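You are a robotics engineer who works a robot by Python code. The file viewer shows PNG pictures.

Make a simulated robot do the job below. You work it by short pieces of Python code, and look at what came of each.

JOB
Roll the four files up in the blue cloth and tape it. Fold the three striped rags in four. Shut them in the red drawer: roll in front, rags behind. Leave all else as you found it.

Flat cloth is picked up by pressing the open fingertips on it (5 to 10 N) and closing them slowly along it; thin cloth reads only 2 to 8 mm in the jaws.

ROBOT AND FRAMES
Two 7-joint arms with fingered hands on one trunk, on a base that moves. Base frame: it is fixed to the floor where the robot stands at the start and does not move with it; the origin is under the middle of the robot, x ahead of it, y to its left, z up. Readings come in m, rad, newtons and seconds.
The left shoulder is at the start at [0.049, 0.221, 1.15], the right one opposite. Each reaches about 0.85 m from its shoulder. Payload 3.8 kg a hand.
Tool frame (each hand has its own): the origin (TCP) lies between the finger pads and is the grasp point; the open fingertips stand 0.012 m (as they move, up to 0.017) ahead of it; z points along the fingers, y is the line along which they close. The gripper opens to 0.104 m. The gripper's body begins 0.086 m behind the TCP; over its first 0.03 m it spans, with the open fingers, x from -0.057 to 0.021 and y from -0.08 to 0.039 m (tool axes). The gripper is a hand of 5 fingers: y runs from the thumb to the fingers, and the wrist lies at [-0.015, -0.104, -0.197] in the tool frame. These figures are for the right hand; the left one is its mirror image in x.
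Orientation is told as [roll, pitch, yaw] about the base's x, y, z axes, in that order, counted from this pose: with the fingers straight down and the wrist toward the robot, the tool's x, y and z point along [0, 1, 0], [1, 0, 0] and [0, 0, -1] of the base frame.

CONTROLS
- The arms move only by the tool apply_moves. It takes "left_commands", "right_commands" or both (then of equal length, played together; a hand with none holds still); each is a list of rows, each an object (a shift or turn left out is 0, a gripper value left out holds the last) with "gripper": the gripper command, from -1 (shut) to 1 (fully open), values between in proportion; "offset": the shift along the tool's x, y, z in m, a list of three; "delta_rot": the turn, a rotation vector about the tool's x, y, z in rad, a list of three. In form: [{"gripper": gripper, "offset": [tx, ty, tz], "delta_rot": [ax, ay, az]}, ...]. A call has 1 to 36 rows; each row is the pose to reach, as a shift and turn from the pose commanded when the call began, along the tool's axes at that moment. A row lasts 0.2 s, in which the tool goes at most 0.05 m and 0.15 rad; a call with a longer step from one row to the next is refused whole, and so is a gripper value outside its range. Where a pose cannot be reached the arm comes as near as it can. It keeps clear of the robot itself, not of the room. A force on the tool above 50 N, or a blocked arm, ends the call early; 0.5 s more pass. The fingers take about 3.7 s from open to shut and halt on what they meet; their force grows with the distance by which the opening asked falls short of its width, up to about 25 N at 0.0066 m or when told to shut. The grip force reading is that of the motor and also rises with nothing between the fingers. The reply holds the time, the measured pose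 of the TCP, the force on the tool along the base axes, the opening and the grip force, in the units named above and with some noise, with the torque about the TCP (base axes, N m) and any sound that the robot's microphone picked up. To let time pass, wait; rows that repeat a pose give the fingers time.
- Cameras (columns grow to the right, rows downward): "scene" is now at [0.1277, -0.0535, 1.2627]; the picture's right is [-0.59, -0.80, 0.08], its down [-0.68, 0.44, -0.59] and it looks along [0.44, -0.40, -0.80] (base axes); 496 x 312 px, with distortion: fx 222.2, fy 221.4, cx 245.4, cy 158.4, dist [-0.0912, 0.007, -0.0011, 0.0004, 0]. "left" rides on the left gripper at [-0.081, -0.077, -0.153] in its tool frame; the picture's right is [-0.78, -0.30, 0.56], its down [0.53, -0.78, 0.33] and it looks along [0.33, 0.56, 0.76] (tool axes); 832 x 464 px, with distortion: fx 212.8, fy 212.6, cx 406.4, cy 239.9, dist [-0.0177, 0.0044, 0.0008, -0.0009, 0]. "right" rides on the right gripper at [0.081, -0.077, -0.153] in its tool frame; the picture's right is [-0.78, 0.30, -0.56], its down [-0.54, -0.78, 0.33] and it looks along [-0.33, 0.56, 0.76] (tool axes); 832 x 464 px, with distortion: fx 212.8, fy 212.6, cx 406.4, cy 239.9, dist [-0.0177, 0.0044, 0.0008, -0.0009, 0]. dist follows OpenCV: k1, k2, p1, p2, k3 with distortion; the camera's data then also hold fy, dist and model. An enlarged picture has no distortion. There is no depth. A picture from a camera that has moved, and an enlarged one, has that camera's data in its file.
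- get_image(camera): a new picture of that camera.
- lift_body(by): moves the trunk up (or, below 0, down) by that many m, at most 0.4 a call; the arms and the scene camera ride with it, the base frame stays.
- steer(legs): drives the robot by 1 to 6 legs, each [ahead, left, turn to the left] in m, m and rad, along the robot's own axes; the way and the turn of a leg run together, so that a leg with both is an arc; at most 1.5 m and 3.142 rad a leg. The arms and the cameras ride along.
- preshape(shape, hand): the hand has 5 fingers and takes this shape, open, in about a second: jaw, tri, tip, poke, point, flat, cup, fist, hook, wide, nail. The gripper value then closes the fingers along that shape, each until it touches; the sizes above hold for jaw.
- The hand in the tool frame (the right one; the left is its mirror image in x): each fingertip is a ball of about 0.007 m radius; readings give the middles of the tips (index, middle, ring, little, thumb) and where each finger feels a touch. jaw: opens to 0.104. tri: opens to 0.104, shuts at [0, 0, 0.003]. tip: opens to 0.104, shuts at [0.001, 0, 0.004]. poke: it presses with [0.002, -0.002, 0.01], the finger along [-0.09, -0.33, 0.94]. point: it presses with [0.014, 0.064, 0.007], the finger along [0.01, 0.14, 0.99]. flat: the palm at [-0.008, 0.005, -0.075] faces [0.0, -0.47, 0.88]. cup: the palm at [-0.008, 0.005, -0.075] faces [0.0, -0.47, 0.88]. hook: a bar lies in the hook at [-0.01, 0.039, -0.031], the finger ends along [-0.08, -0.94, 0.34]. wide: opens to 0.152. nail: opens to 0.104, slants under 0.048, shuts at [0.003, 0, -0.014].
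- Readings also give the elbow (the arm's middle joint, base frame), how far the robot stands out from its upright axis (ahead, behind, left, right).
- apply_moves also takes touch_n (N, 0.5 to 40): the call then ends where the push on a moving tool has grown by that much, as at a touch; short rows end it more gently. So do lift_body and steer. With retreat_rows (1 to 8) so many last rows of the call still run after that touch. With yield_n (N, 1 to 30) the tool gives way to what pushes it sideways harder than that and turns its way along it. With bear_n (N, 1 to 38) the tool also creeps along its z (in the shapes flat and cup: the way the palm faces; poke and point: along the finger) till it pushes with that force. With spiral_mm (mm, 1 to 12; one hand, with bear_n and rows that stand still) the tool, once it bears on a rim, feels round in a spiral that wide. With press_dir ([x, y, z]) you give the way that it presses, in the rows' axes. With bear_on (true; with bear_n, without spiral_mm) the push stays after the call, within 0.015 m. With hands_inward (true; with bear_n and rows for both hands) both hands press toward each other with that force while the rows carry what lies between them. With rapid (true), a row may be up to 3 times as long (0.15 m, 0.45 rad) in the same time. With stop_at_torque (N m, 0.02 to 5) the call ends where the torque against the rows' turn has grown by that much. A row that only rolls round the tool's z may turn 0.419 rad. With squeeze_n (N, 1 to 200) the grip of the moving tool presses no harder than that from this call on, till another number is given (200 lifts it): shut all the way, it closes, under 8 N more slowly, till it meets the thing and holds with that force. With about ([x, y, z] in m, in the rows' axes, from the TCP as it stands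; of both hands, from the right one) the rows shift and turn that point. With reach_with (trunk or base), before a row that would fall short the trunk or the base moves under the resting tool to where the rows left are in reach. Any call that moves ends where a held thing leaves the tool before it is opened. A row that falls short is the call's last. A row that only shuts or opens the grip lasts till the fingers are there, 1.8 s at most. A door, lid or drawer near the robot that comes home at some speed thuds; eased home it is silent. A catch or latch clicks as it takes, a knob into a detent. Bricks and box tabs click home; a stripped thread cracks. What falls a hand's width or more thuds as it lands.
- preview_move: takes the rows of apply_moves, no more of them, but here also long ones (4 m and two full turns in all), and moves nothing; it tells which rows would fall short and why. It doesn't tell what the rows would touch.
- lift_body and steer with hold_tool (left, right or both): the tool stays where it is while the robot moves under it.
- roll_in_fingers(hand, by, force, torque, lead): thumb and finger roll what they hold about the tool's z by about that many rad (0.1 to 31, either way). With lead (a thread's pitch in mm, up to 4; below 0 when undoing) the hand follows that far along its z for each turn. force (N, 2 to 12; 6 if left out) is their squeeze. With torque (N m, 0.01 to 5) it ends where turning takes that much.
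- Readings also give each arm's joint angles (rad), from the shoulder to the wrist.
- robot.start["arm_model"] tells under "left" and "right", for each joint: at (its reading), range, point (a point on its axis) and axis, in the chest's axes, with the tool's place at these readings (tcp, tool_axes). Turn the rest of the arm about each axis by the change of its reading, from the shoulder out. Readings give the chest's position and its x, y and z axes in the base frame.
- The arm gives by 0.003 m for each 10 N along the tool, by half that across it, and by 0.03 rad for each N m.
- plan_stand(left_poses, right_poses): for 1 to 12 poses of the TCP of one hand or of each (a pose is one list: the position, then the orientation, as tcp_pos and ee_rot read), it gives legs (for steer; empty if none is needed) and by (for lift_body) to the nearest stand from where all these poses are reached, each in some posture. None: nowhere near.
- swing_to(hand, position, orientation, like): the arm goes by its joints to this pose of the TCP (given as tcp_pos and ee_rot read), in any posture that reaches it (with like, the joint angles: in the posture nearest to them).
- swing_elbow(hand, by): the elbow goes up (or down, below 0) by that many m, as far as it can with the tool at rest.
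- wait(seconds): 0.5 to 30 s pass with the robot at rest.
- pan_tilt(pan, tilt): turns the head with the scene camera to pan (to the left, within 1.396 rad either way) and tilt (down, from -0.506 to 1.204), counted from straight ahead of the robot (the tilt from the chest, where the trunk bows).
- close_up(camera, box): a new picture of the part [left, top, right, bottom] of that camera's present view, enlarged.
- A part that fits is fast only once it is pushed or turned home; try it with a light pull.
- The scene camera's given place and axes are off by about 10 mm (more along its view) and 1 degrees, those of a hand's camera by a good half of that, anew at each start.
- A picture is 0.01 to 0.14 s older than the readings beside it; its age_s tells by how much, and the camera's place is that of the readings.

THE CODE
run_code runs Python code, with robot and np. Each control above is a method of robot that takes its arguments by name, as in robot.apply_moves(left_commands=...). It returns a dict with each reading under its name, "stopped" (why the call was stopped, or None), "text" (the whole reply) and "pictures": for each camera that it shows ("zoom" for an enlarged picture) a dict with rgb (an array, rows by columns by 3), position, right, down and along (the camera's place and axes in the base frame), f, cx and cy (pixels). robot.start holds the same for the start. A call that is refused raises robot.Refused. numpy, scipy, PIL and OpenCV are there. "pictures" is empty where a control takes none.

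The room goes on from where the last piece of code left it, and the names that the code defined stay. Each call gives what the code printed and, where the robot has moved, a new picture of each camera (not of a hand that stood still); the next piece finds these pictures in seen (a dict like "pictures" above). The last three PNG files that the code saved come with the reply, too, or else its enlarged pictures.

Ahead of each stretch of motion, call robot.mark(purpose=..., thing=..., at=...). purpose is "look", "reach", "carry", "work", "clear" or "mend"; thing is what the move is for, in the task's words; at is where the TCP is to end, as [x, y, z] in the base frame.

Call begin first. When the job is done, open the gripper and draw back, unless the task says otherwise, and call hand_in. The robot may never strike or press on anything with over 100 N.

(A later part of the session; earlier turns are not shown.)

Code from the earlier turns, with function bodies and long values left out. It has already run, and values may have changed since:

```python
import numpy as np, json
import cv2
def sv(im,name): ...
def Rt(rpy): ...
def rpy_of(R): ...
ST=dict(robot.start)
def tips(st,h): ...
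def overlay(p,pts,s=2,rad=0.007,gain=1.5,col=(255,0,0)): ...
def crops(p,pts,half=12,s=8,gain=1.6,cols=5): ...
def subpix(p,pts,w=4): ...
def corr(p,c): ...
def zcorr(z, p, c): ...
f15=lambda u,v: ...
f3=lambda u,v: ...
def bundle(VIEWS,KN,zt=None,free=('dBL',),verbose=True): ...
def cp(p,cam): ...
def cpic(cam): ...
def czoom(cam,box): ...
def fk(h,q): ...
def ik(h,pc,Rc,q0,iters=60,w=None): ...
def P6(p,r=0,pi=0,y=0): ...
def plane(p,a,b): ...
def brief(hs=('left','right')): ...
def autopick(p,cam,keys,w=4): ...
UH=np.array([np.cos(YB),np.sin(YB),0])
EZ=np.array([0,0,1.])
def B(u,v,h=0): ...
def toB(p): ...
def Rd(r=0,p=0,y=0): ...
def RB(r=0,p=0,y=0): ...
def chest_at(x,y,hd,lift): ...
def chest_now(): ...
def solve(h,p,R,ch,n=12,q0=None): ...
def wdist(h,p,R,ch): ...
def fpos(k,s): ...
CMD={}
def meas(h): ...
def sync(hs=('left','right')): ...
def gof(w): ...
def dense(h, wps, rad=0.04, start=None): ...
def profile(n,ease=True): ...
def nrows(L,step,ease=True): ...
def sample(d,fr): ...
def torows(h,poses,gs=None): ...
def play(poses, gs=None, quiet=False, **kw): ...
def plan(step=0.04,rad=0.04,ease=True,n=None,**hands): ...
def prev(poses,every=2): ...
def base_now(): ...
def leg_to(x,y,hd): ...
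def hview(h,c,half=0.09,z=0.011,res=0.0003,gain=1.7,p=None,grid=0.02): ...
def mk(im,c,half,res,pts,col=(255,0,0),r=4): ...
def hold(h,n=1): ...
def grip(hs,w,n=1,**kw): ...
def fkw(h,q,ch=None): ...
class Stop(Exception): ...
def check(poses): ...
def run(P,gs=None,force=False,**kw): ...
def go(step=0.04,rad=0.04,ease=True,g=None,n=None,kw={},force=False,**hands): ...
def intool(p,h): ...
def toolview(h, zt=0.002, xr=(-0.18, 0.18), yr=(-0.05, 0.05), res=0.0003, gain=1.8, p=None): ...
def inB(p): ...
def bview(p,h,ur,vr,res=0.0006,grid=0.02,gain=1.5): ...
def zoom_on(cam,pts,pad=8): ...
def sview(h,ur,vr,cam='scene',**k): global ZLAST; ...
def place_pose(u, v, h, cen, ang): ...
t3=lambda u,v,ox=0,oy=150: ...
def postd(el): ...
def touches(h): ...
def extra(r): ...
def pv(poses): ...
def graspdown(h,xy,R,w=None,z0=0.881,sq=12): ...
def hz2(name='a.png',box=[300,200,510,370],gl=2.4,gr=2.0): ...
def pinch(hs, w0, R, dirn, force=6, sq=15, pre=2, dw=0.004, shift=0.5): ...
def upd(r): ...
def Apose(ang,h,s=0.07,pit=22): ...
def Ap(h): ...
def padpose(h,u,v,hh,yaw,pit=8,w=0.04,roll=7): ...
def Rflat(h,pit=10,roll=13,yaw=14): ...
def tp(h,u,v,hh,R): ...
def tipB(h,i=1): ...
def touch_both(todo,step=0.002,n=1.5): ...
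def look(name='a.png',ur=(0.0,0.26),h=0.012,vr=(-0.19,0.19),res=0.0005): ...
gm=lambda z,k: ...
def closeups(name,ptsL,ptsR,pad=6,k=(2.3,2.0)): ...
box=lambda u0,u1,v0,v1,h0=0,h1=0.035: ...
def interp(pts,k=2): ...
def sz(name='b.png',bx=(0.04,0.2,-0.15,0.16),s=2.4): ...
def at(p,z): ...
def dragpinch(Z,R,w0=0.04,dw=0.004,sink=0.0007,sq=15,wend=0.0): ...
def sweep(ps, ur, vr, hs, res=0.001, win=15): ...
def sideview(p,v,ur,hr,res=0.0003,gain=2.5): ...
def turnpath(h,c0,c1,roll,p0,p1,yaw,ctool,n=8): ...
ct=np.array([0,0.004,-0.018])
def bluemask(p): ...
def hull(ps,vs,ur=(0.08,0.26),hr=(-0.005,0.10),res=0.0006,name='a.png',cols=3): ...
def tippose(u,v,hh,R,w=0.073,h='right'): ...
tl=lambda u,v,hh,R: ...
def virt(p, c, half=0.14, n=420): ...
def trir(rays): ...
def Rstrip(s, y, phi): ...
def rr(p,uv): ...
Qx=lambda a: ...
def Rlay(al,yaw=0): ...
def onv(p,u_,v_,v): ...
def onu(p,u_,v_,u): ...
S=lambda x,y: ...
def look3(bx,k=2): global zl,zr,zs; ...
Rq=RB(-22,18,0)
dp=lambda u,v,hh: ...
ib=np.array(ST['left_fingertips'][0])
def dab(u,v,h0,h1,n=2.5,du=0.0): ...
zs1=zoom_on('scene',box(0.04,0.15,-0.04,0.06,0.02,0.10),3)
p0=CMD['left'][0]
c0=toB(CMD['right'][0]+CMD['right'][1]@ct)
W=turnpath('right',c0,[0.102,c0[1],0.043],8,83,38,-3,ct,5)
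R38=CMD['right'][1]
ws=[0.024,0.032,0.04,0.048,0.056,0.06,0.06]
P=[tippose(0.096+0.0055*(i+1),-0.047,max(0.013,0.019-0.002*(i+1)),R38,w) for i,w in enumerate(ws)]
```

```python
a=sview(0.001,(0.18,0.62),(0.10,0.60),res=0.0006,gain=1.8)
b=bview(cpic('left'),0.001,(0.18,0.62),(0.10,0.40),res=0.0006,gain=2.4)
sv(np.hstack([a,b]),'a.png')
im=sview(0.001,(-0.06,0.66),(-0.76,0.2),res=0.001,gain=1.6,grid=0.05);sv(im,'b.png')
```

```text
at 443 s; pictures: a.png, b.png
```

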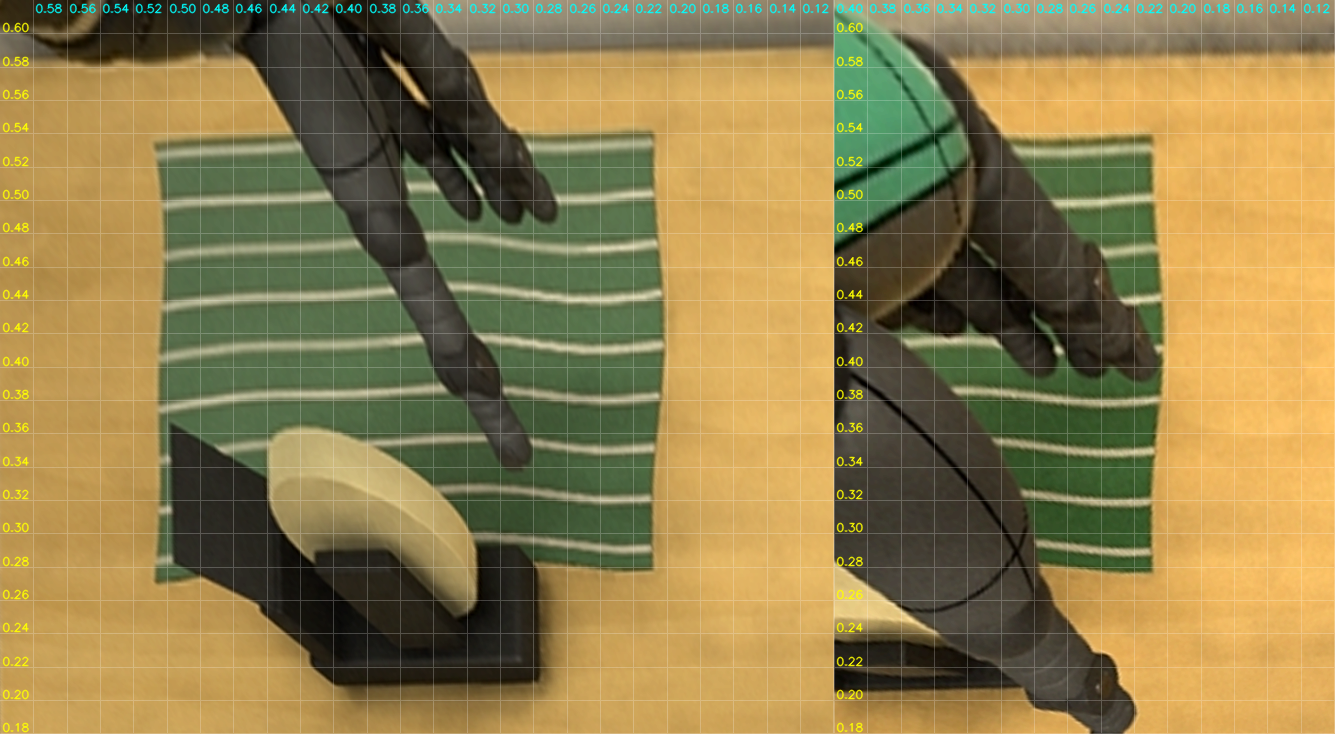

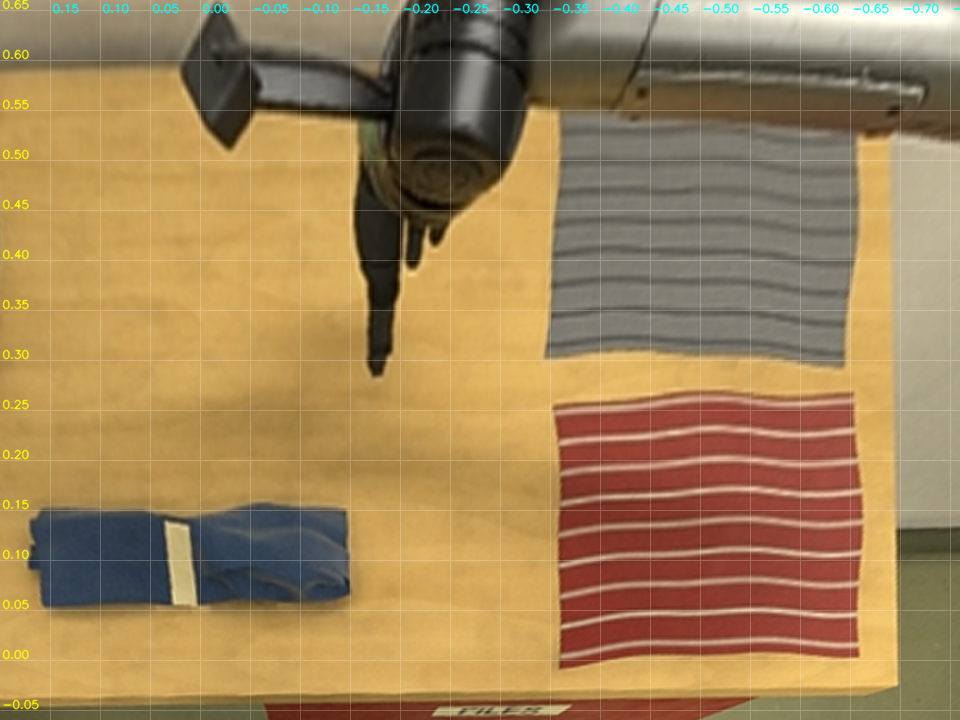

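```python
pg_,Rg=padpose('left',0.405,0.238,0.0,0,pit=5,w=0.098,roll=7)
robot.mark(purpose='reach',thing='green striped rag',at=pg_.tolist())
go(step=0.035,rad=0.03,left=[(pg_+EZ*0.06-UH*0.01,Rg),(pg_+EZ*0.009,Rg)],right=[(B(0.24,-0.38,0.13),RB(0,0,0))])
r=go(step=0.002,ease=False,left=[(pg_-EZ*0.006,Rg)],kw=dict(touch_n=2.5));brief(['left'])
print(ST['left_touch'],np.round([toB(t) for t in tips(ST,'left')],4).tolist())
a=zoom_on('left',box(0.27,0.54,0.18,0.3,0,0.02));sv(gm(a,2.6),'a.png')
```

```text
> stopped in row 8 (left hand): the force on the tool changed by as much as was asked; the commanded pose now lies on the row's line, as far along as the tool got
t=447.5 stop=stopped in row 8 (left hand): the force on the tool changed by as much as was asked; the commanded pose now lies on the row's line, as far along as the tool got
 L p=[0.741, 0.083, 0.8729] rpy=[-7.   5.   5.3] F=[-0.3, 0.2, 1.7] open=0.0981 gf=0.0 elb=[0.32 0.1  1.12] q=[ 0.97  0.66 -0.88  0.94  1.07 -0.91  0.16]
[None, [0.0151, 0.0625, 0.0115], None, None, None] [[0.4042, 0.2218, 0.0066], [0.4071, 0.2392, 0.0048], [0.407, 0.2567, 0.0072], [0.4061, 0.2738, 0.0229], [0.289, 0.2281, 0.0193]]
at 447 s; pictures: scene, right, left, a.png
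```

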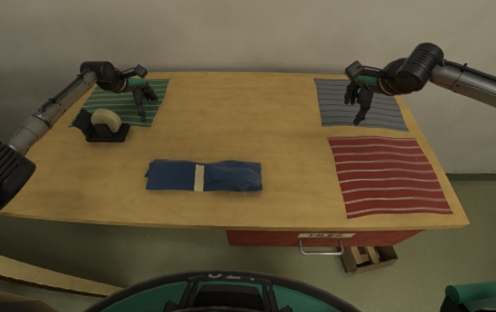

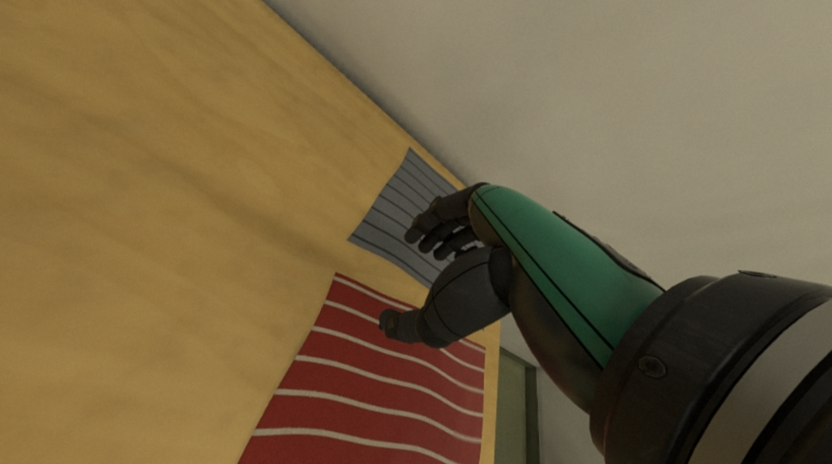

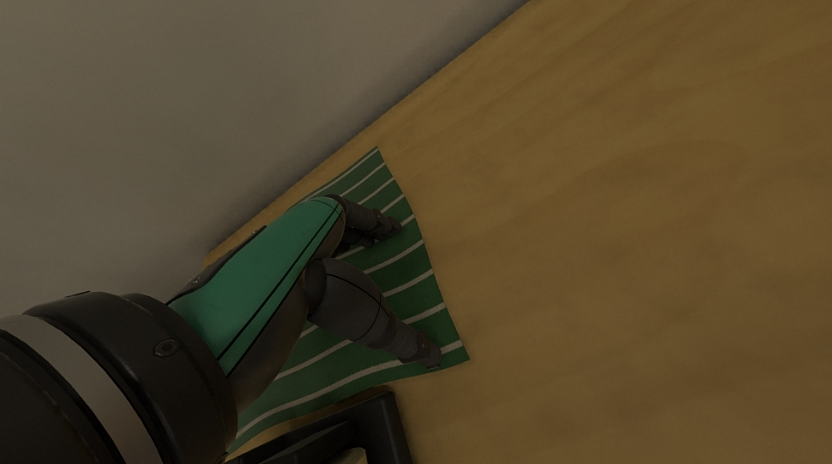

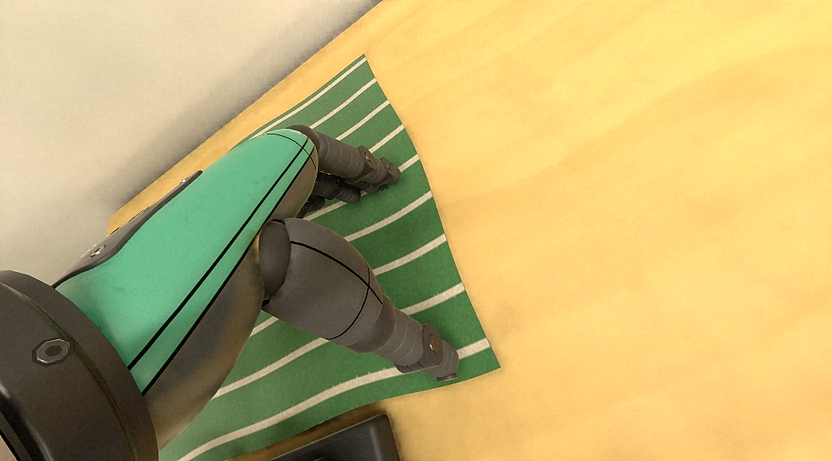

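```python
robot.mark(purpose='carry',thing='green striped rag',at=B(0.315,-0.14,0.01).tolist())
def pp(u,v,hh): return padpose('left',u,v,hh,0,pit=2,w=0.098,roll=6)
hG=-0.0032
r=play({'left':[pp(0.406,0.238,hG)]*3});brief(['left']);print(ST['left_touch'])
go(step=0.02,rad=0,left=[pp(0.412,0.13,hG)]);brief(['left']);print(ST['left_touch'])
a=sview(0.001,(0.18,0.62),(0.0,0.55),res=0.0006,gain=1.8);sv(a,'a.png')
```

```text
> left_mean force: [-0.54, -0.1, 2.73]
  > right_mean force: [0.06, 0.02, -0.24]
t=448.1 stop=None
 L p=[0.7417, 0.0827, 0.8693] rpy=[-5.9  2.1  5.4] F=[-1.0, 0.0, 3.1] open=0.0979 gf=0.0 elb=[0.32 0.1  1.12] q=[ 0.94  0.69 -0.88  1.    1.02 -0.85  0.2 ]
[None, [0.0144, 0.063, 0.0122], None, None, None]
t=450.1 stop=None
 L p=[0.7586, -0.025, 0.8697] rpy=[-5.8  1.9  5.5] F=[0.3, 0.7, 3.0] open=0.0978 gf=0.0 elb=[0.34 0.07 1.1 ] q=[ 0.95  0.55 -0.93  1.09  0.79 -0.91  0.48]
[None, [0.0152, 0.062, 0.0112], None, None, None]
at 451 s; pictures: scene, left, a.png
```

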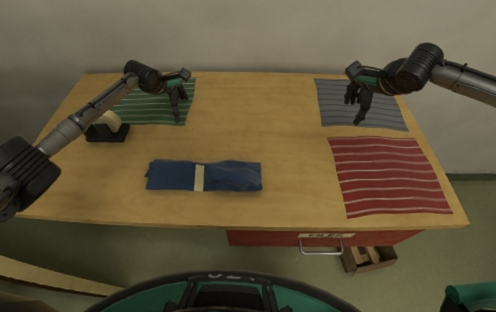

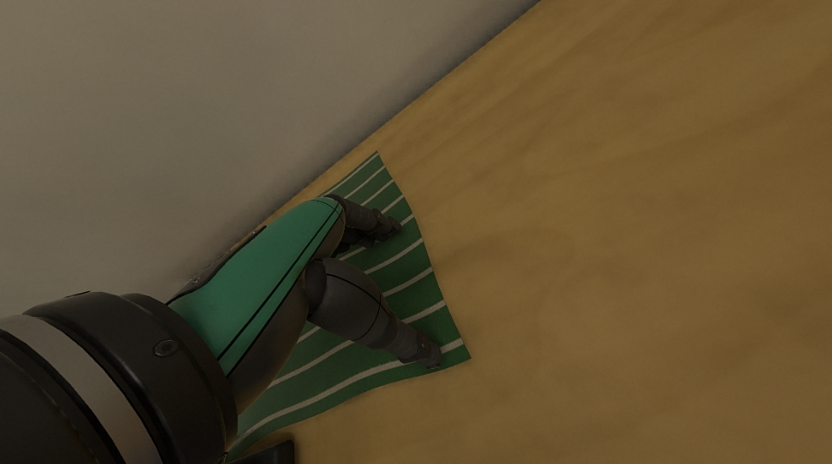

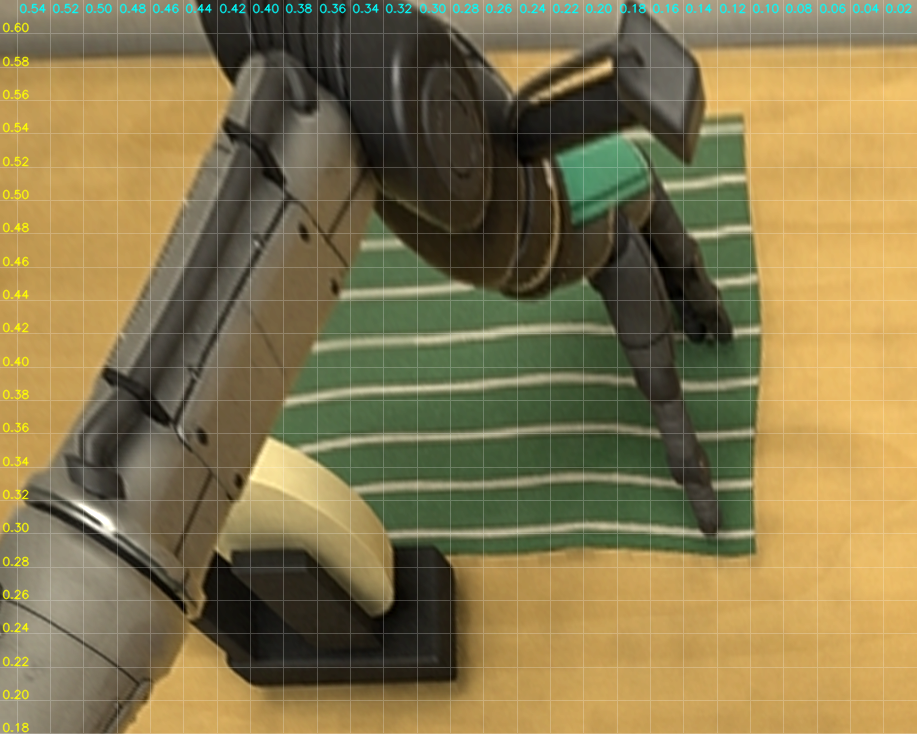

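```python
go(step=0.028,rad=0.04,left=[pp(0.412,-0.01,hG),pp(0.388,-0.13,hG)]);brief(['left']);print(ST['left_touch'])
a=sview(0.001,(0.18,0.6),(-0.22,0.25),res=0.0006,gain=1.8);b=bview(cpic('right'),0.002,(0.18,0.6),(-0.22,0.25),res=0.0006,gain=2.2);sv(np.hstack([a,b]),'a.png')
```

```text
t=453.2 stop=None
 L p=[0.761, -0.2842, 0.8705] rpy=[-5.7  1.3  5.7] F=[0.0, 1.8, 6.0] open=0.1030 gf=0.1 elb=[ 0.39 -0.08  1.1 ] q=[ 1.03  0.03 -1.1   0.9   0.44 -1.02  0.92]
[None, [0.0153, 0.0617, 0.0107], None, None, None]
at 453 s; pictures: scene, left, a.png
```

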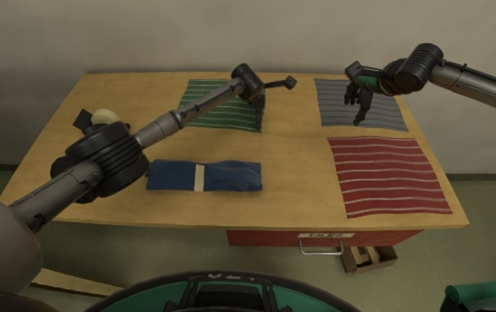

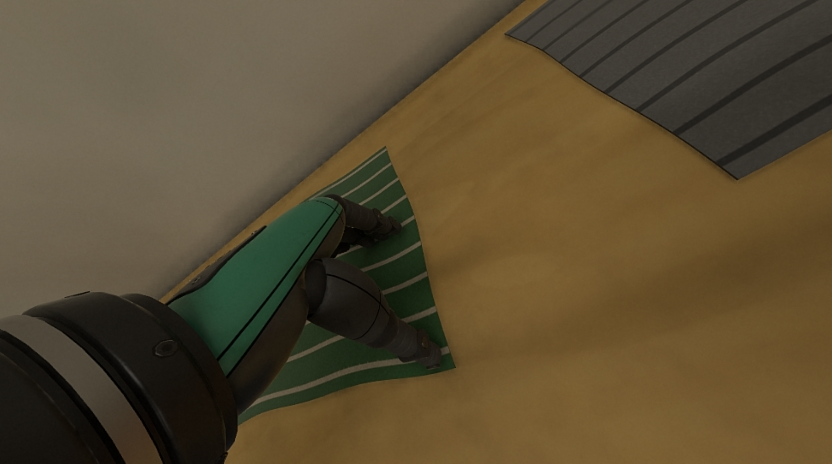

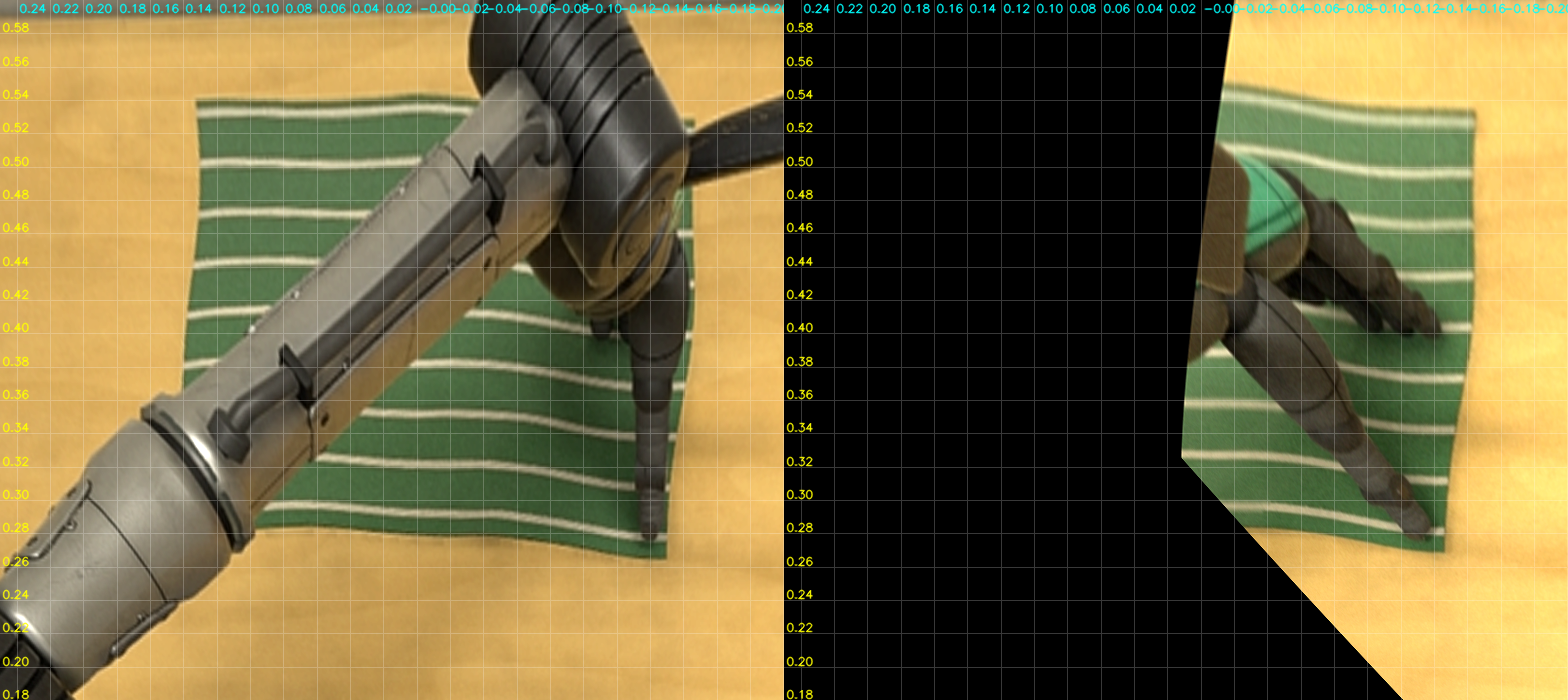

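```python
YR=-2.7;RF={'left':RB(0,0,YR),'right':RB(0,0,YR)}
cen={'left':(0.409,0.106),'right':(0.399,-0.124)}
ch=chest_now()
for h in cen: print(wdist(h,B(cen[h][0]-0.02,cen[h][1],0.011),RF[h],ch))
print(check(plan(0.04,0.03,True,None,left=[(B(0.389,0.106,0.05),RF['left']),(B(0.389,0.106,0.01),RF['left'])],right=[(B(0.379,-0.124,0.05),RF['right']),(B(0.379,-0.124,0.012),RF['right'])])))
robot.mark(purpose='reach',thing='green striped rag',at=B(0.389,0.106,0.01).tolist())
n=16
PL=plan(0.04,0.03,True,n-3,left=[(CMD['left'][0]+EZ*0.035,CMD['left'][1]),(B(0.385,0.106,0.06),RF['left']),(B(0.388,0.106,0.04),RF['left'])])['left']
PR=plan(0.04,0.03,True,n-4,right=[(B(0.36,-0.15,0.07),RF['right']),(B(0.378,-0.124,0.042),RF['right'])])['right']
run({'left':PL+[PL[-1]]*3,'right':hold('right',4)+PR},{h:[gof(0.095)]*n for h in CMD});brief()
def ragview(ur,vr,name='a.png',res=0.0006,hh=0.001,cams=('left','scene','right')):
    I=[]
    for c in cams:
        if c=='scene': I.append(sview(hh,ur,vr,res=res,gain=1.7))
        else: I.append(bview(cpic(c),hh+(0.002 if c=='right' else -0.001),ur,vr,res=res,gain=2.4 if c=='left' else 2.1))
    sv(np.hstack(I),name)
ragview((0.24,0.58),(-0.2,0.18),res=0.0008)
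```

```text
0.5880594755670695
0.6067506062722119
True
t=456.8 stop=None
 L p=[0.7919, -0.0352, 0.8969] rpy=[-0.1  0.5  2.9] F=[-0.1, -0.1, 0.5] open=0.0967 gf=0.1 elb=[0.37 0.04 1.12] q=[ 1.06  0.44 -0.96  0.95  0.73 -0.94  0.41]
 R p=[0.8032, -0.2667, 0.9007] rpy=[-0.6 -0.3  2.4] F=[-0.2, -0.2, -0.1] open=0.0962 gf=0.1 elb=[ 0.46 -0.5   1.19] q=[ 1.4   0.1  -1.72  0.8   0.95 -0.9   1.05]
at 457 s; pictures: scene, right, left, a.png
```

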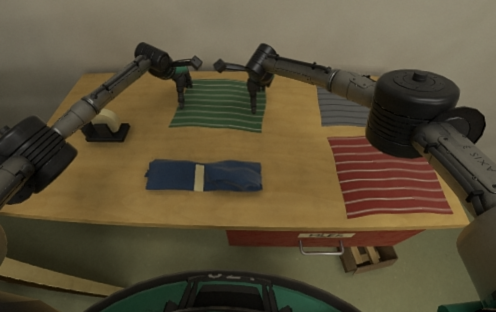

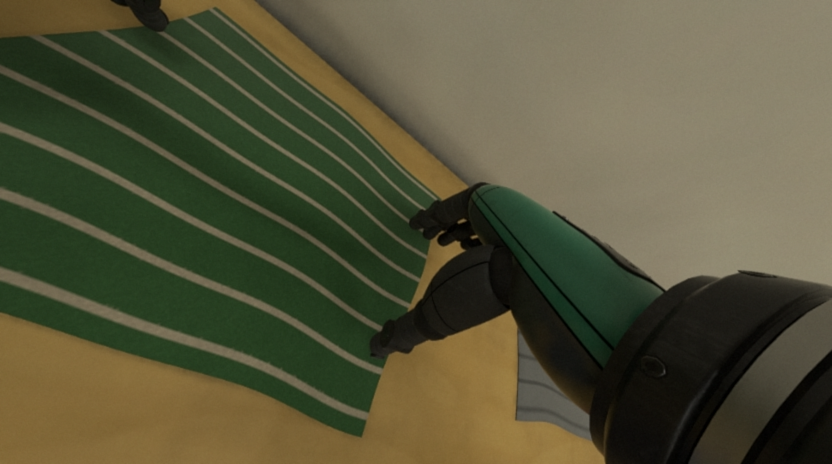

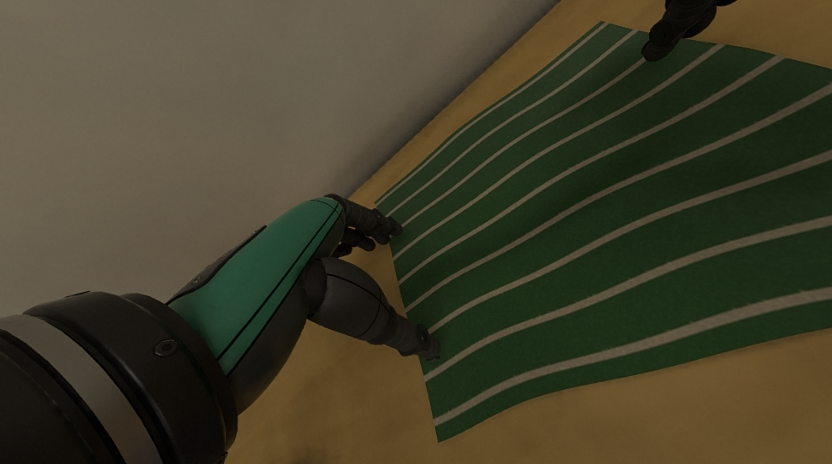

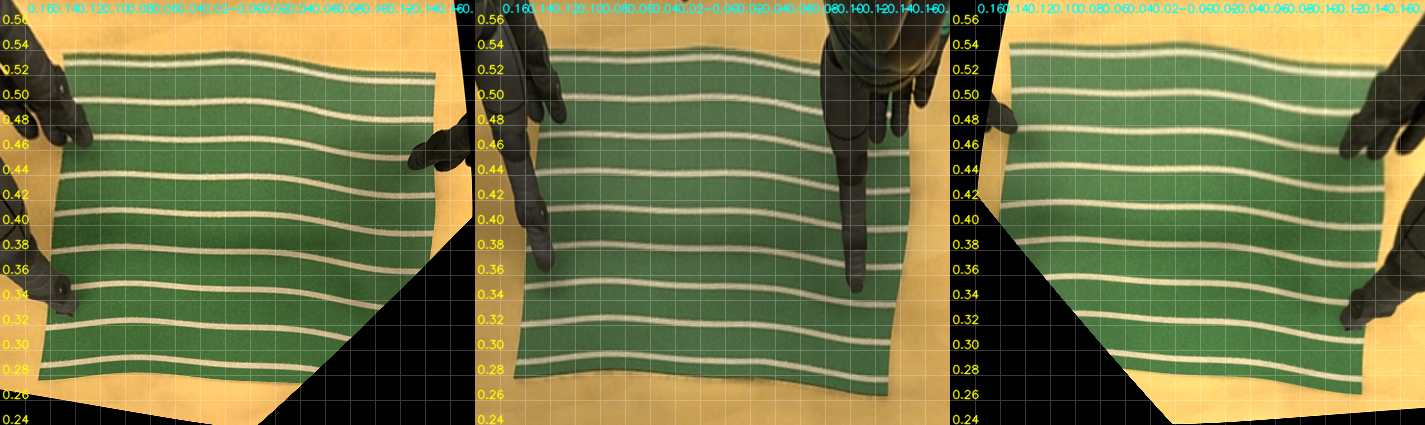

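```python
ZL0,ZR0_=0.869,0.872
def presson(T,R,F=5.0,dz=0.007):
    # T: {hand:(u,v)}; touch, then press on by position
    z0={'left':ZL0,'right':ZR0_}
    go(step=0.012,rad=0.01,**{h:[(at(B(*T[h],0),z0[h]+dz),R[h])] for h in T})
    f0={h:ST[h+'_contact_force'][2] for h in T}
    touch_both({h:(at(B(*T[h],0),z0[h]-0.007),R[h]) for h in T},step=0.002,n=2.5)
    for it in range(2):
        P={}
        for h in T:
            f=ST[h+'_contact_force'][2]-f0[h];d=np.clip((F-f)/3000,-0.001,0.0013)
            P[h]=[(at(B(*T[h],0),CMD[h][0][2]-d),R[h])]*2
        play(P)
        if all(abs(ST[h+'_contact_force'][2]-f0[h]-F)<1.5 for h in T): break
    brief(list(T))
    for h in T: print(ST[h+'_touch'],np.round([toB(t) for t in tips(ST,h)],4).tolist())
presson({'left':(0.3905,0.101),'right':(0.3785,-0.129)},RF)
hz2()
```

```text
> stopped in row 7 (left hand): the force on the tool changed by as much as was asked; the commanded pose now lies on the row's line, as far along as the tool got
  > stopped in row 3 (right hand): the force on the tool changed by as much as was asked; the commanded pose now lies on the row's line, as far along as the tool got
t=463.0 stop=None
 L p=[0.7949, -0.0399, 0.8669] rpy=[ 0.  -0.1  2.8] F=[0.0, -0.1, 4.7] open=0.0964 gf=0.1 elb=[0.37 0.03 1.11] q=[ 1.04  0.38 -0.96  0.85  0.7  -0.86  0.39]
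 R p=[0.8031, -0.2706, 0.871] rpy=[-0.6 -0.5  2.5] F=[0.1, -0.4, 3.5] open=0.0925 gf=0.0 elb=[ 0.46 -0.48  1.17] q=[ 1.34  0.06 -1.72  0.71  0.92 -0.84  1.03]
None [[0.4449, 0.0925, 0.0046], [0.4453, 0.1095, 0.0039], [0.4463, 0.1266, 0.009], [0.4458, 0.1415, 0.026], [0.3353, 0.1035, 0.0059]]
None [[0.4319, -0.1263, 0.0101], [0.4314, -0.1435, 0.0097], [0.4309, -0.1588, 0.0135], [0.4282, -0.1733, 0.0307], [0.3245, -0.1272, 0.0096]]
at 463 s; pictures: scene, right, left, a.png
```

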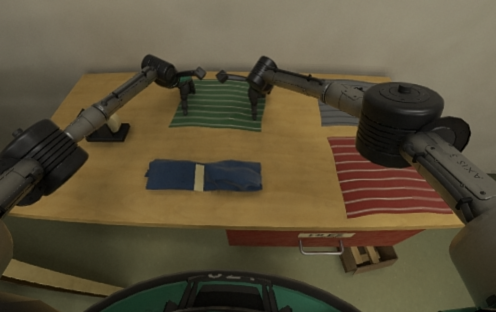

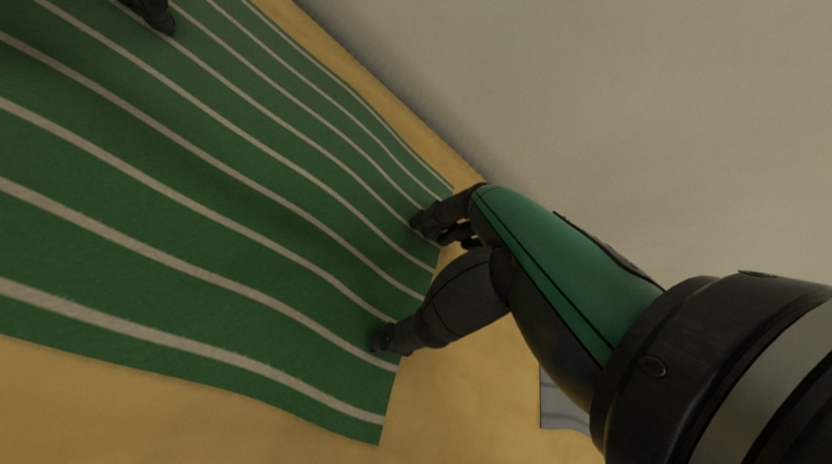

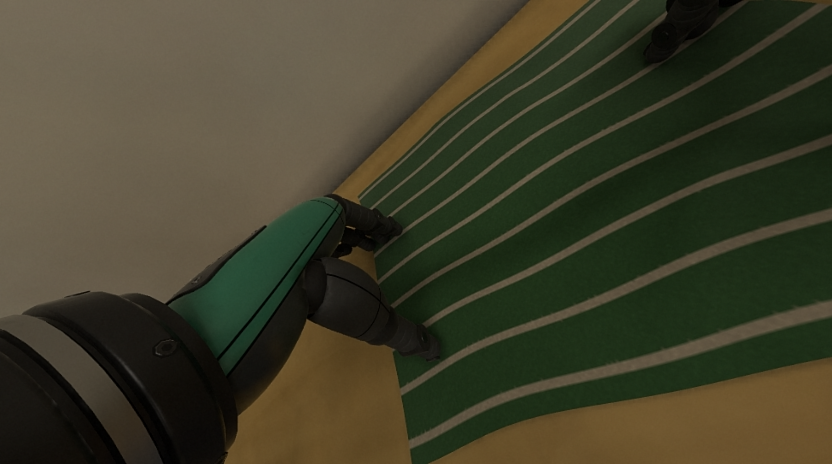

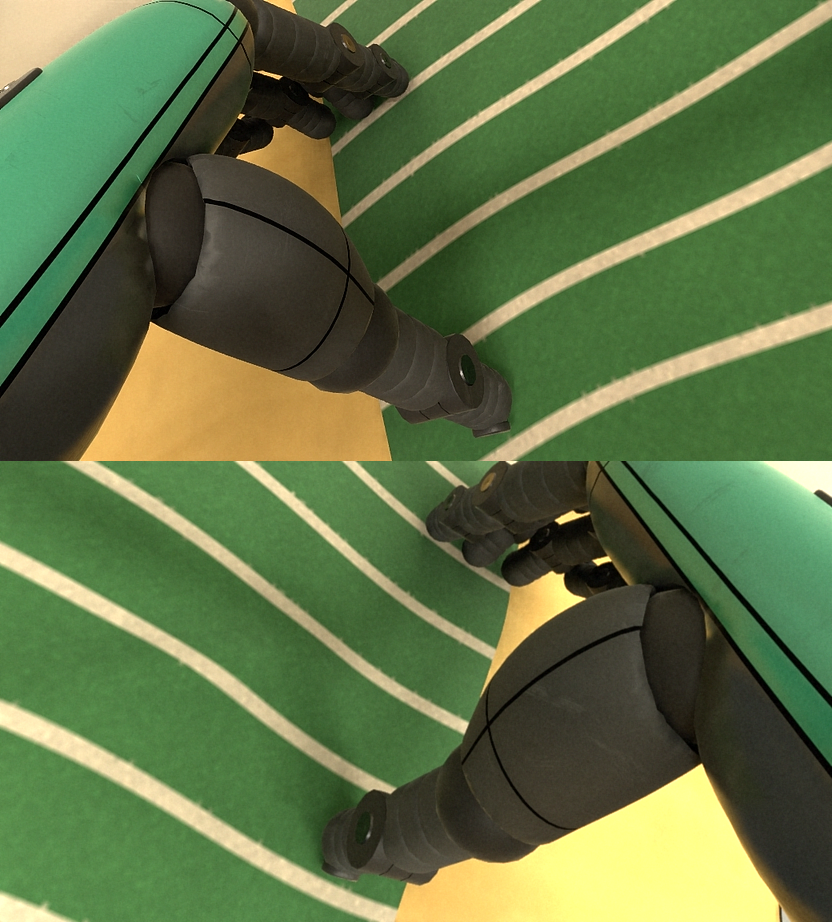

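```python
def ramp(hs,w0,w1,shift,dw=0.004,tail=1,dz=0.0,**kw):
    # opening w0 -> w1; shift=+1: thumb stays, -1: fingers stay, 0: TCP stays
    n=int(np.ceil(abs(w0-w1)/dw));ws=list(np.linspace(w0,w1,n+1)[1:])+[w1]*tail;P={};G={}
    for h in hs:
        p,R=CMD[h];d=-R[:,1].copy();d[2]=0;d/=np.linalg.norm(d);s=shift[h] if isinstance(shift,dict) else shift
        P[h]=[(p+d*0.5*s*(w0-w)+EZ*dz*(w0-w)/(w0-w1),R) for w in ws];G[h]=[gof(w) for w in ws]
    r=play(P,G,**kw);brief(hs)
    for h in hs: print(ST[h+'_touch'],np.round([toB(t) for t in tips(ST,h)[[0,1,4]]],4).tolist())
    return r
robot.mark(purpose='work',thing='pinch up the green rag along its middle',at=B(0.366,0.102,0.009).tolist())
HS=['left','right']
ramp(HS,0.095,0.045,1,tail=2,squeeze_n=12)
hz2();ragview((0.22,0.56),(-0.2,0.18),'b.png',res=0.0008)
```

```text
> left_mean force: [0.64, 0.08, 5.06]
  > right_mean force: [1.4, 0.34, 4.44]
t=466.5 stop=None
 L p=[0.77, -0.0412, 0.8672] rpy=[-0.1  0.1  2.9] F=[0.2, 0.0, 5.0] open=0.0474 gf=5.8 elb=[0.35 0.05 1.1 ] q=[ 0.97  0.48 -0.96  1.05  0.67 -0.92  0.48]
 R p=[0.7791, -0.2713, 0.8723] rpy=[-0.5 -0.6  2.4] F=[1.3, 0.4, 4.3] open=0.0456 gf=0.0 elb=[ 0.46 -0.52  1.17] q=[ 1.36  0.16 -1.74  0.94  0.84 -0.9   1.17]
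None [[0.3951, 0.0945, 0.0051], [0.3958, 0.1119, 0.0054], [0.3326, 0.1028, 0.0065]]
None [[0.3814, -0.1238, 0.0105], [0.3818, -0.1405, 0.011], [0.3211, -0.1265, 0.0113]]
at 466 s; pictures: scene, right, left, a.png, b.png
```

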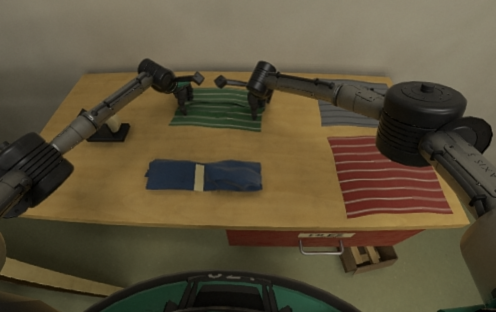

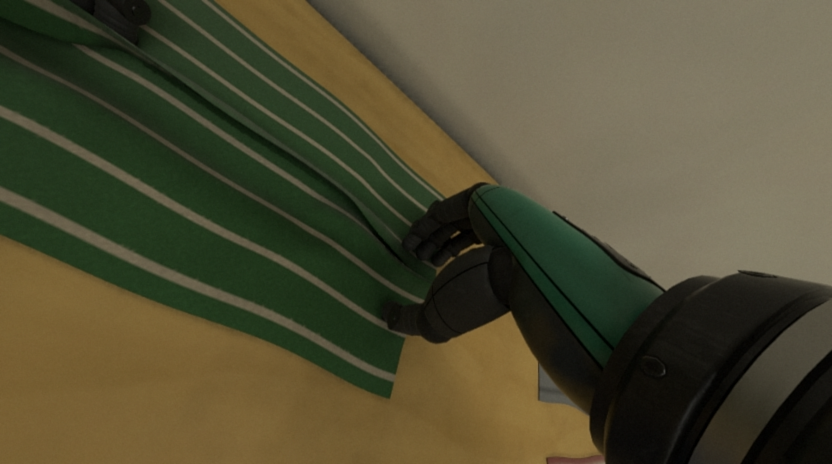

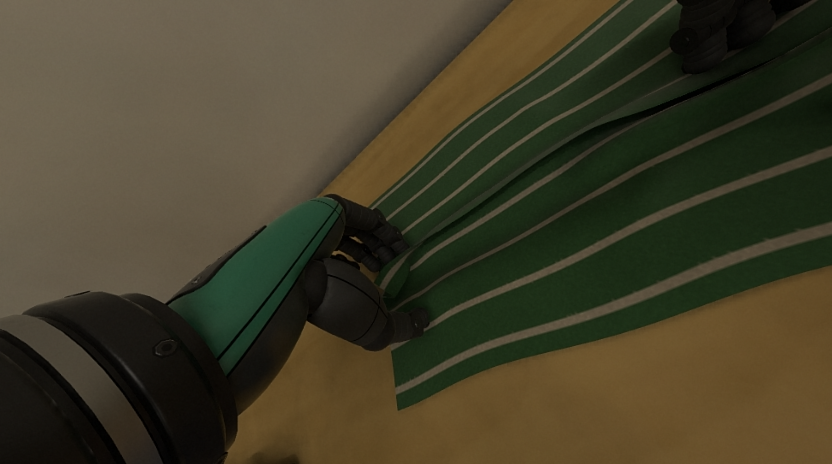

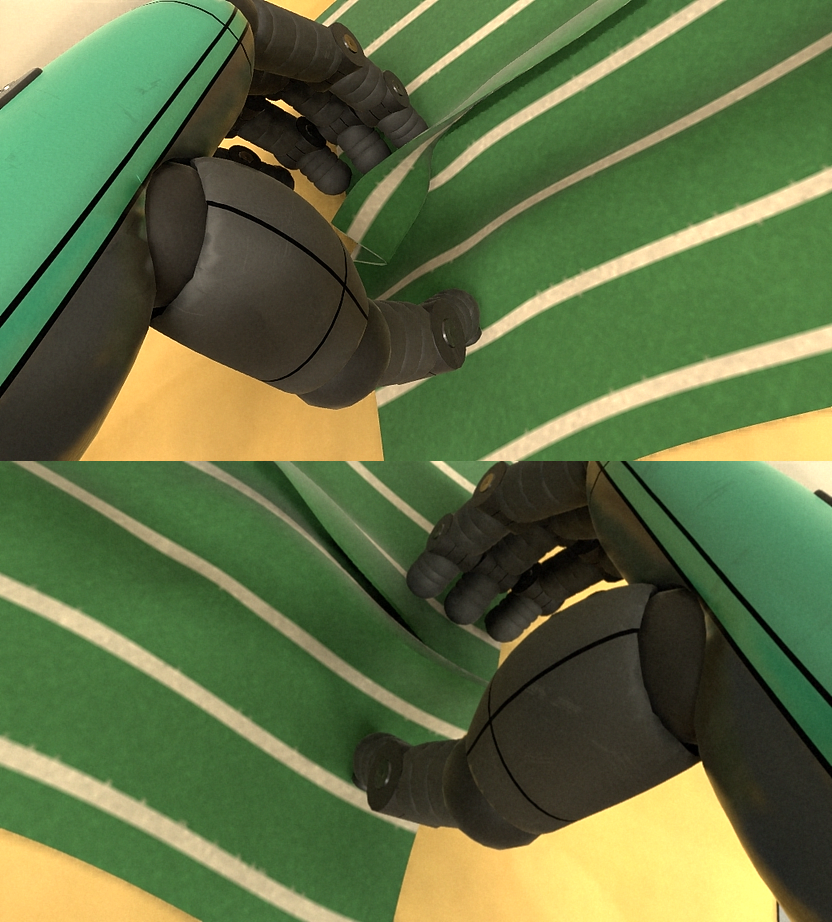

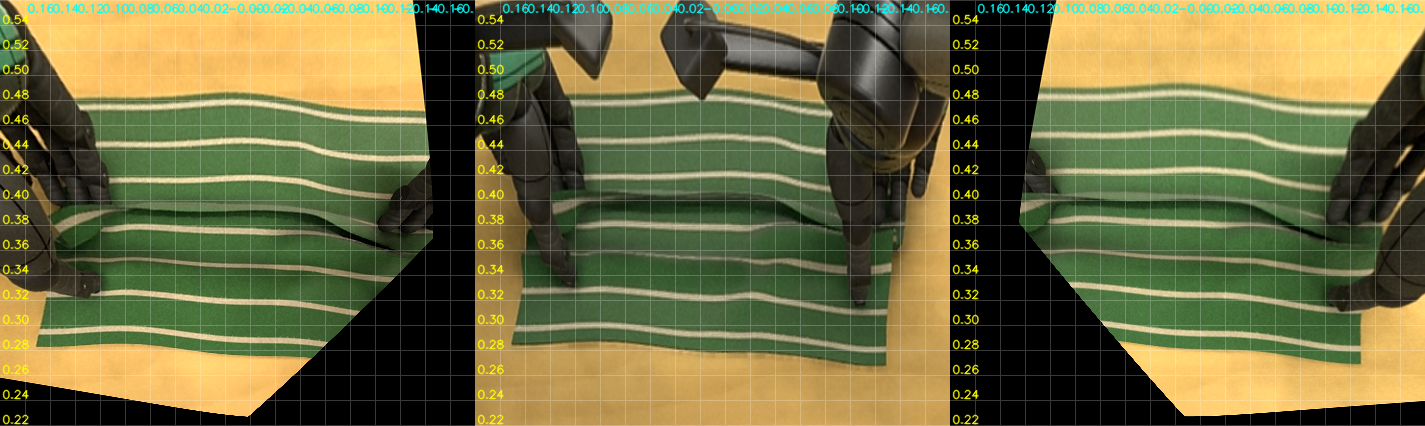

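```python
ramp(HS,0.045,0.004,-1,tail=0,dz=-0.0003)
r=play({h:hold(h,2) for h in HS},{h:[-1]*2 for h in HS},squeeze_n=12);brief()
for h in HS: print(ST[h+'_touch'],np.round([toB(t) for t in tips(ST,h)[[0,1,4]]],4).tolist())
hz2();ragview((0.22,0.56),(-0.2,0.18),'b.png',res=0.0008)
```

```text
t=469.2 stop=None
 L p=[0.7897, -0.0403, 0.8666] rpy=[-0.1  0.1  2.9] F=[-1.4, -0.4, 4.9] open=0.0087 gf=12.1 elb=[0.37 0.03 1.11] q=[ 1.02  0.39 -0.96  0.89  0.7  -0.87  0.41]
 R p=[0.798, -0.2704, 0.8708] rpy=[-0.5 -0.6  2.5] F=[-0.9, 0.4, 3.9] open=0.0109 gf=12.3 elb=[ 0.46 -0.49  1.17] q=[ 1.34  0.09 -1.71  0.76  0.89 -0.85  1.06]
None [[0.3949, 0.0949, 0.0056], [0.3962, 0.1116, 0.0053], [0.3794, 0.1008, 0.0077]]
None [[0.3832, -0.1236, 0.0103], [0.3805, -0.1401, 0.0095], [0.3661, -0.1281, 0.0112]]
  > left_mean force: [-0.99, 0.1, 5.16]
  > right_mean force: [-1.06, 0.35, 4.3]
t=469.7 stop=None
 L p=[0.79, -0.0404, 0.8667] rpy=[-0.1  0.1  2.9] F=[-1.2, -0.4, 4.9] open=0.0075 gf=12.0 elb=[0.37 0.03 1.11] q=[ 1.02  0.39 -0.96  0.89  0.7  -0.87  0.41]
 R p=[0.7981, -0.2704, 0.8707] rpy=[-0.6 -0.6  2.5] F=[-0.9, 0.8, 4.6] open=0.0100 gf=12.0 elb=[ 0.46 -0.49  1.17] q=[ 1.34  0.09 -1.71  0.76  0.89 -0.85  1.06]
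None [[0.3931, 0.0945, 0.0058], [0.3965, 0.1115, 0.0054], [0.3797, 0.1007, 0.0078]]
None [[0.3833, -0.1236, 0.0102], [0.3806, -0.1401, 0.0094], [0.3662, -0.1282, 0.0111]]
at 470 s; pictures: scene, right, left, a.png, b.png
```

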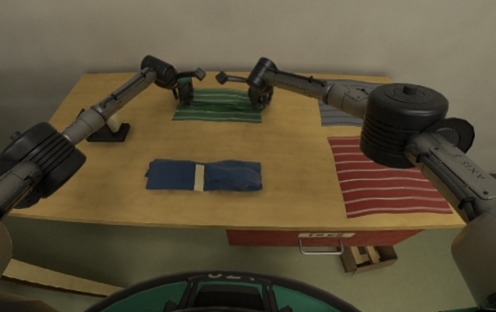

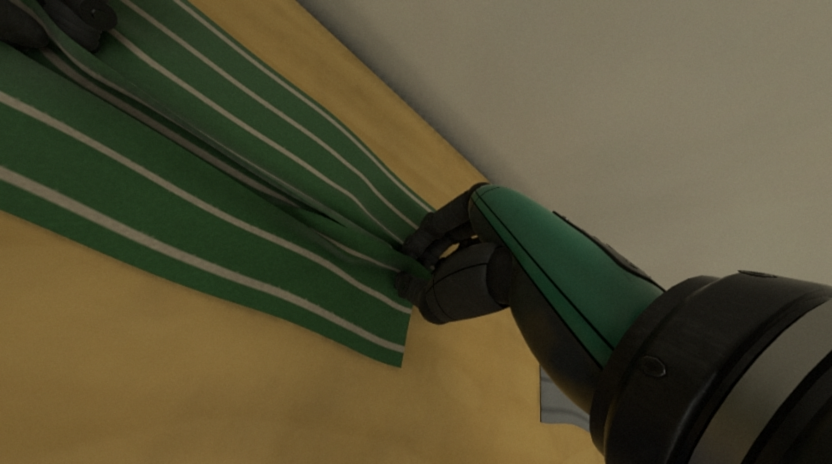

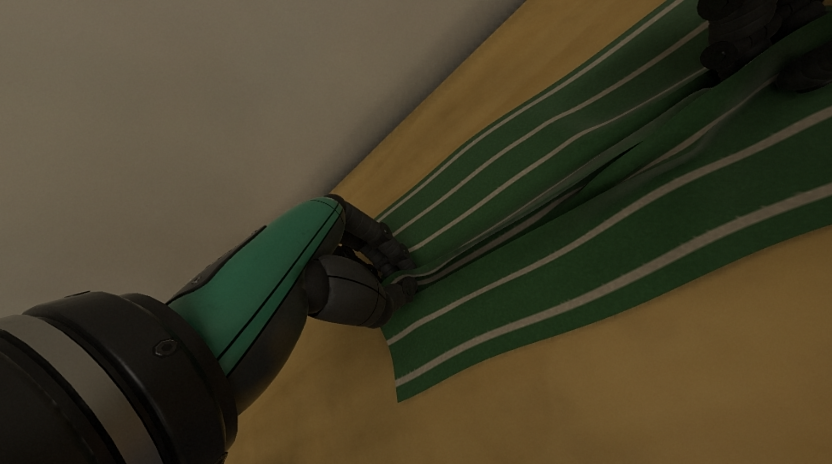

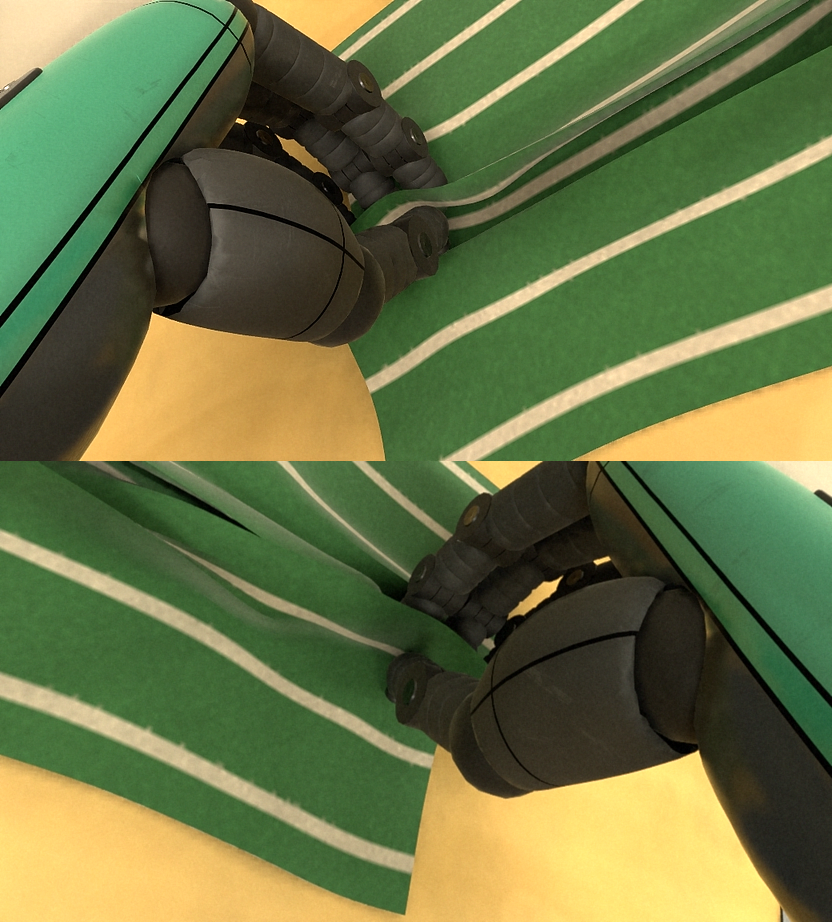

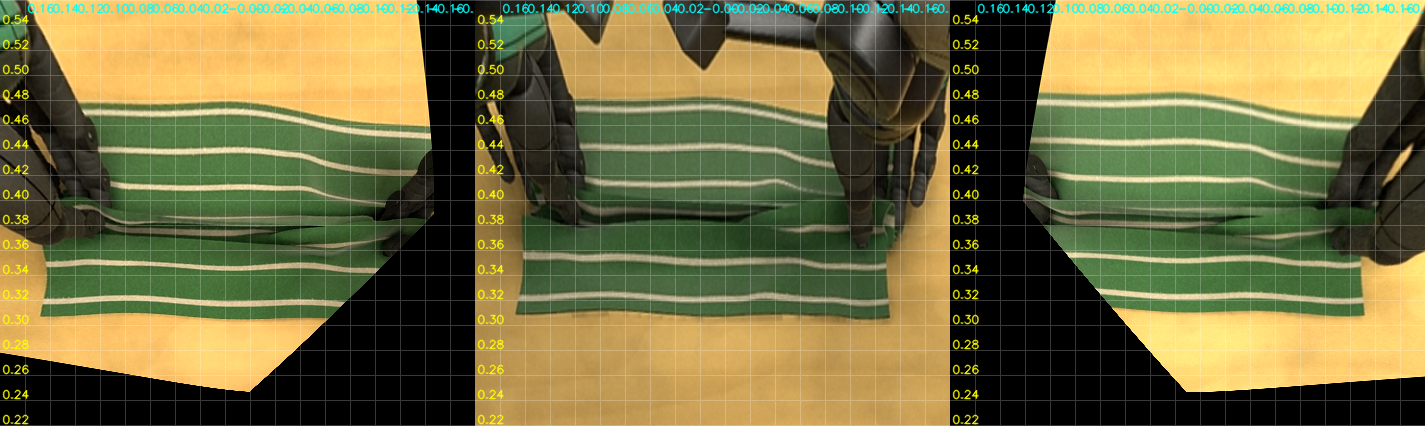

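```python
robot.mark(purpose='mend',thing='crumpled pinch on the green rag',at=B(0.39,0.102,0.009).tolist())
ramp(HS,0.008,0.104,0,dw=0.006,tail=2,dz=0.0003)
ragview((0.22,0.56),(-0.2,0.18),'b.png',res=0.0008);hz2()
```

```text
> left_mean force: [-0.04, -0.17, 3.1]
  > right_mean force: [-0.3, 0.18, 2.78]
t=477.3 stop=None
 L p=[0.791, -0.0403, 0.8664] rpy=[ 0.  -0.2  2.8] F=[0.8, -0.2, 3.5] open=0.1039 gf=0.1 elb=[0.37 0.03 1.11] q=[ 1.02  0.4  -0.96  0.89  0.69 -0.87  0.41]
 R p=[0.7994, -0.2706, 0.8704] rpy=[-0.6 -0.7  2.5] F=[0.3, 0.1, 3.2] open=0.0986 gf=0.1 elb=[ 0.46 -0.49  1.17] q=[ 1.34  0.08 -1.71  0.76  0.89 -0.85  1.06]
None [[0.4456, 0.0925, 0.0049], [0.4457, 0.1088, 0.0045], [0.3268, 0.104, 0.0071]]
None [[0.4316, -0.1259, 0.0102], [0.4325, -0.1431, 0.009], [0.3144, -0.1256, 0.0095]]
at 477 s; pictures: scene, right, left, b.png, a.png
```

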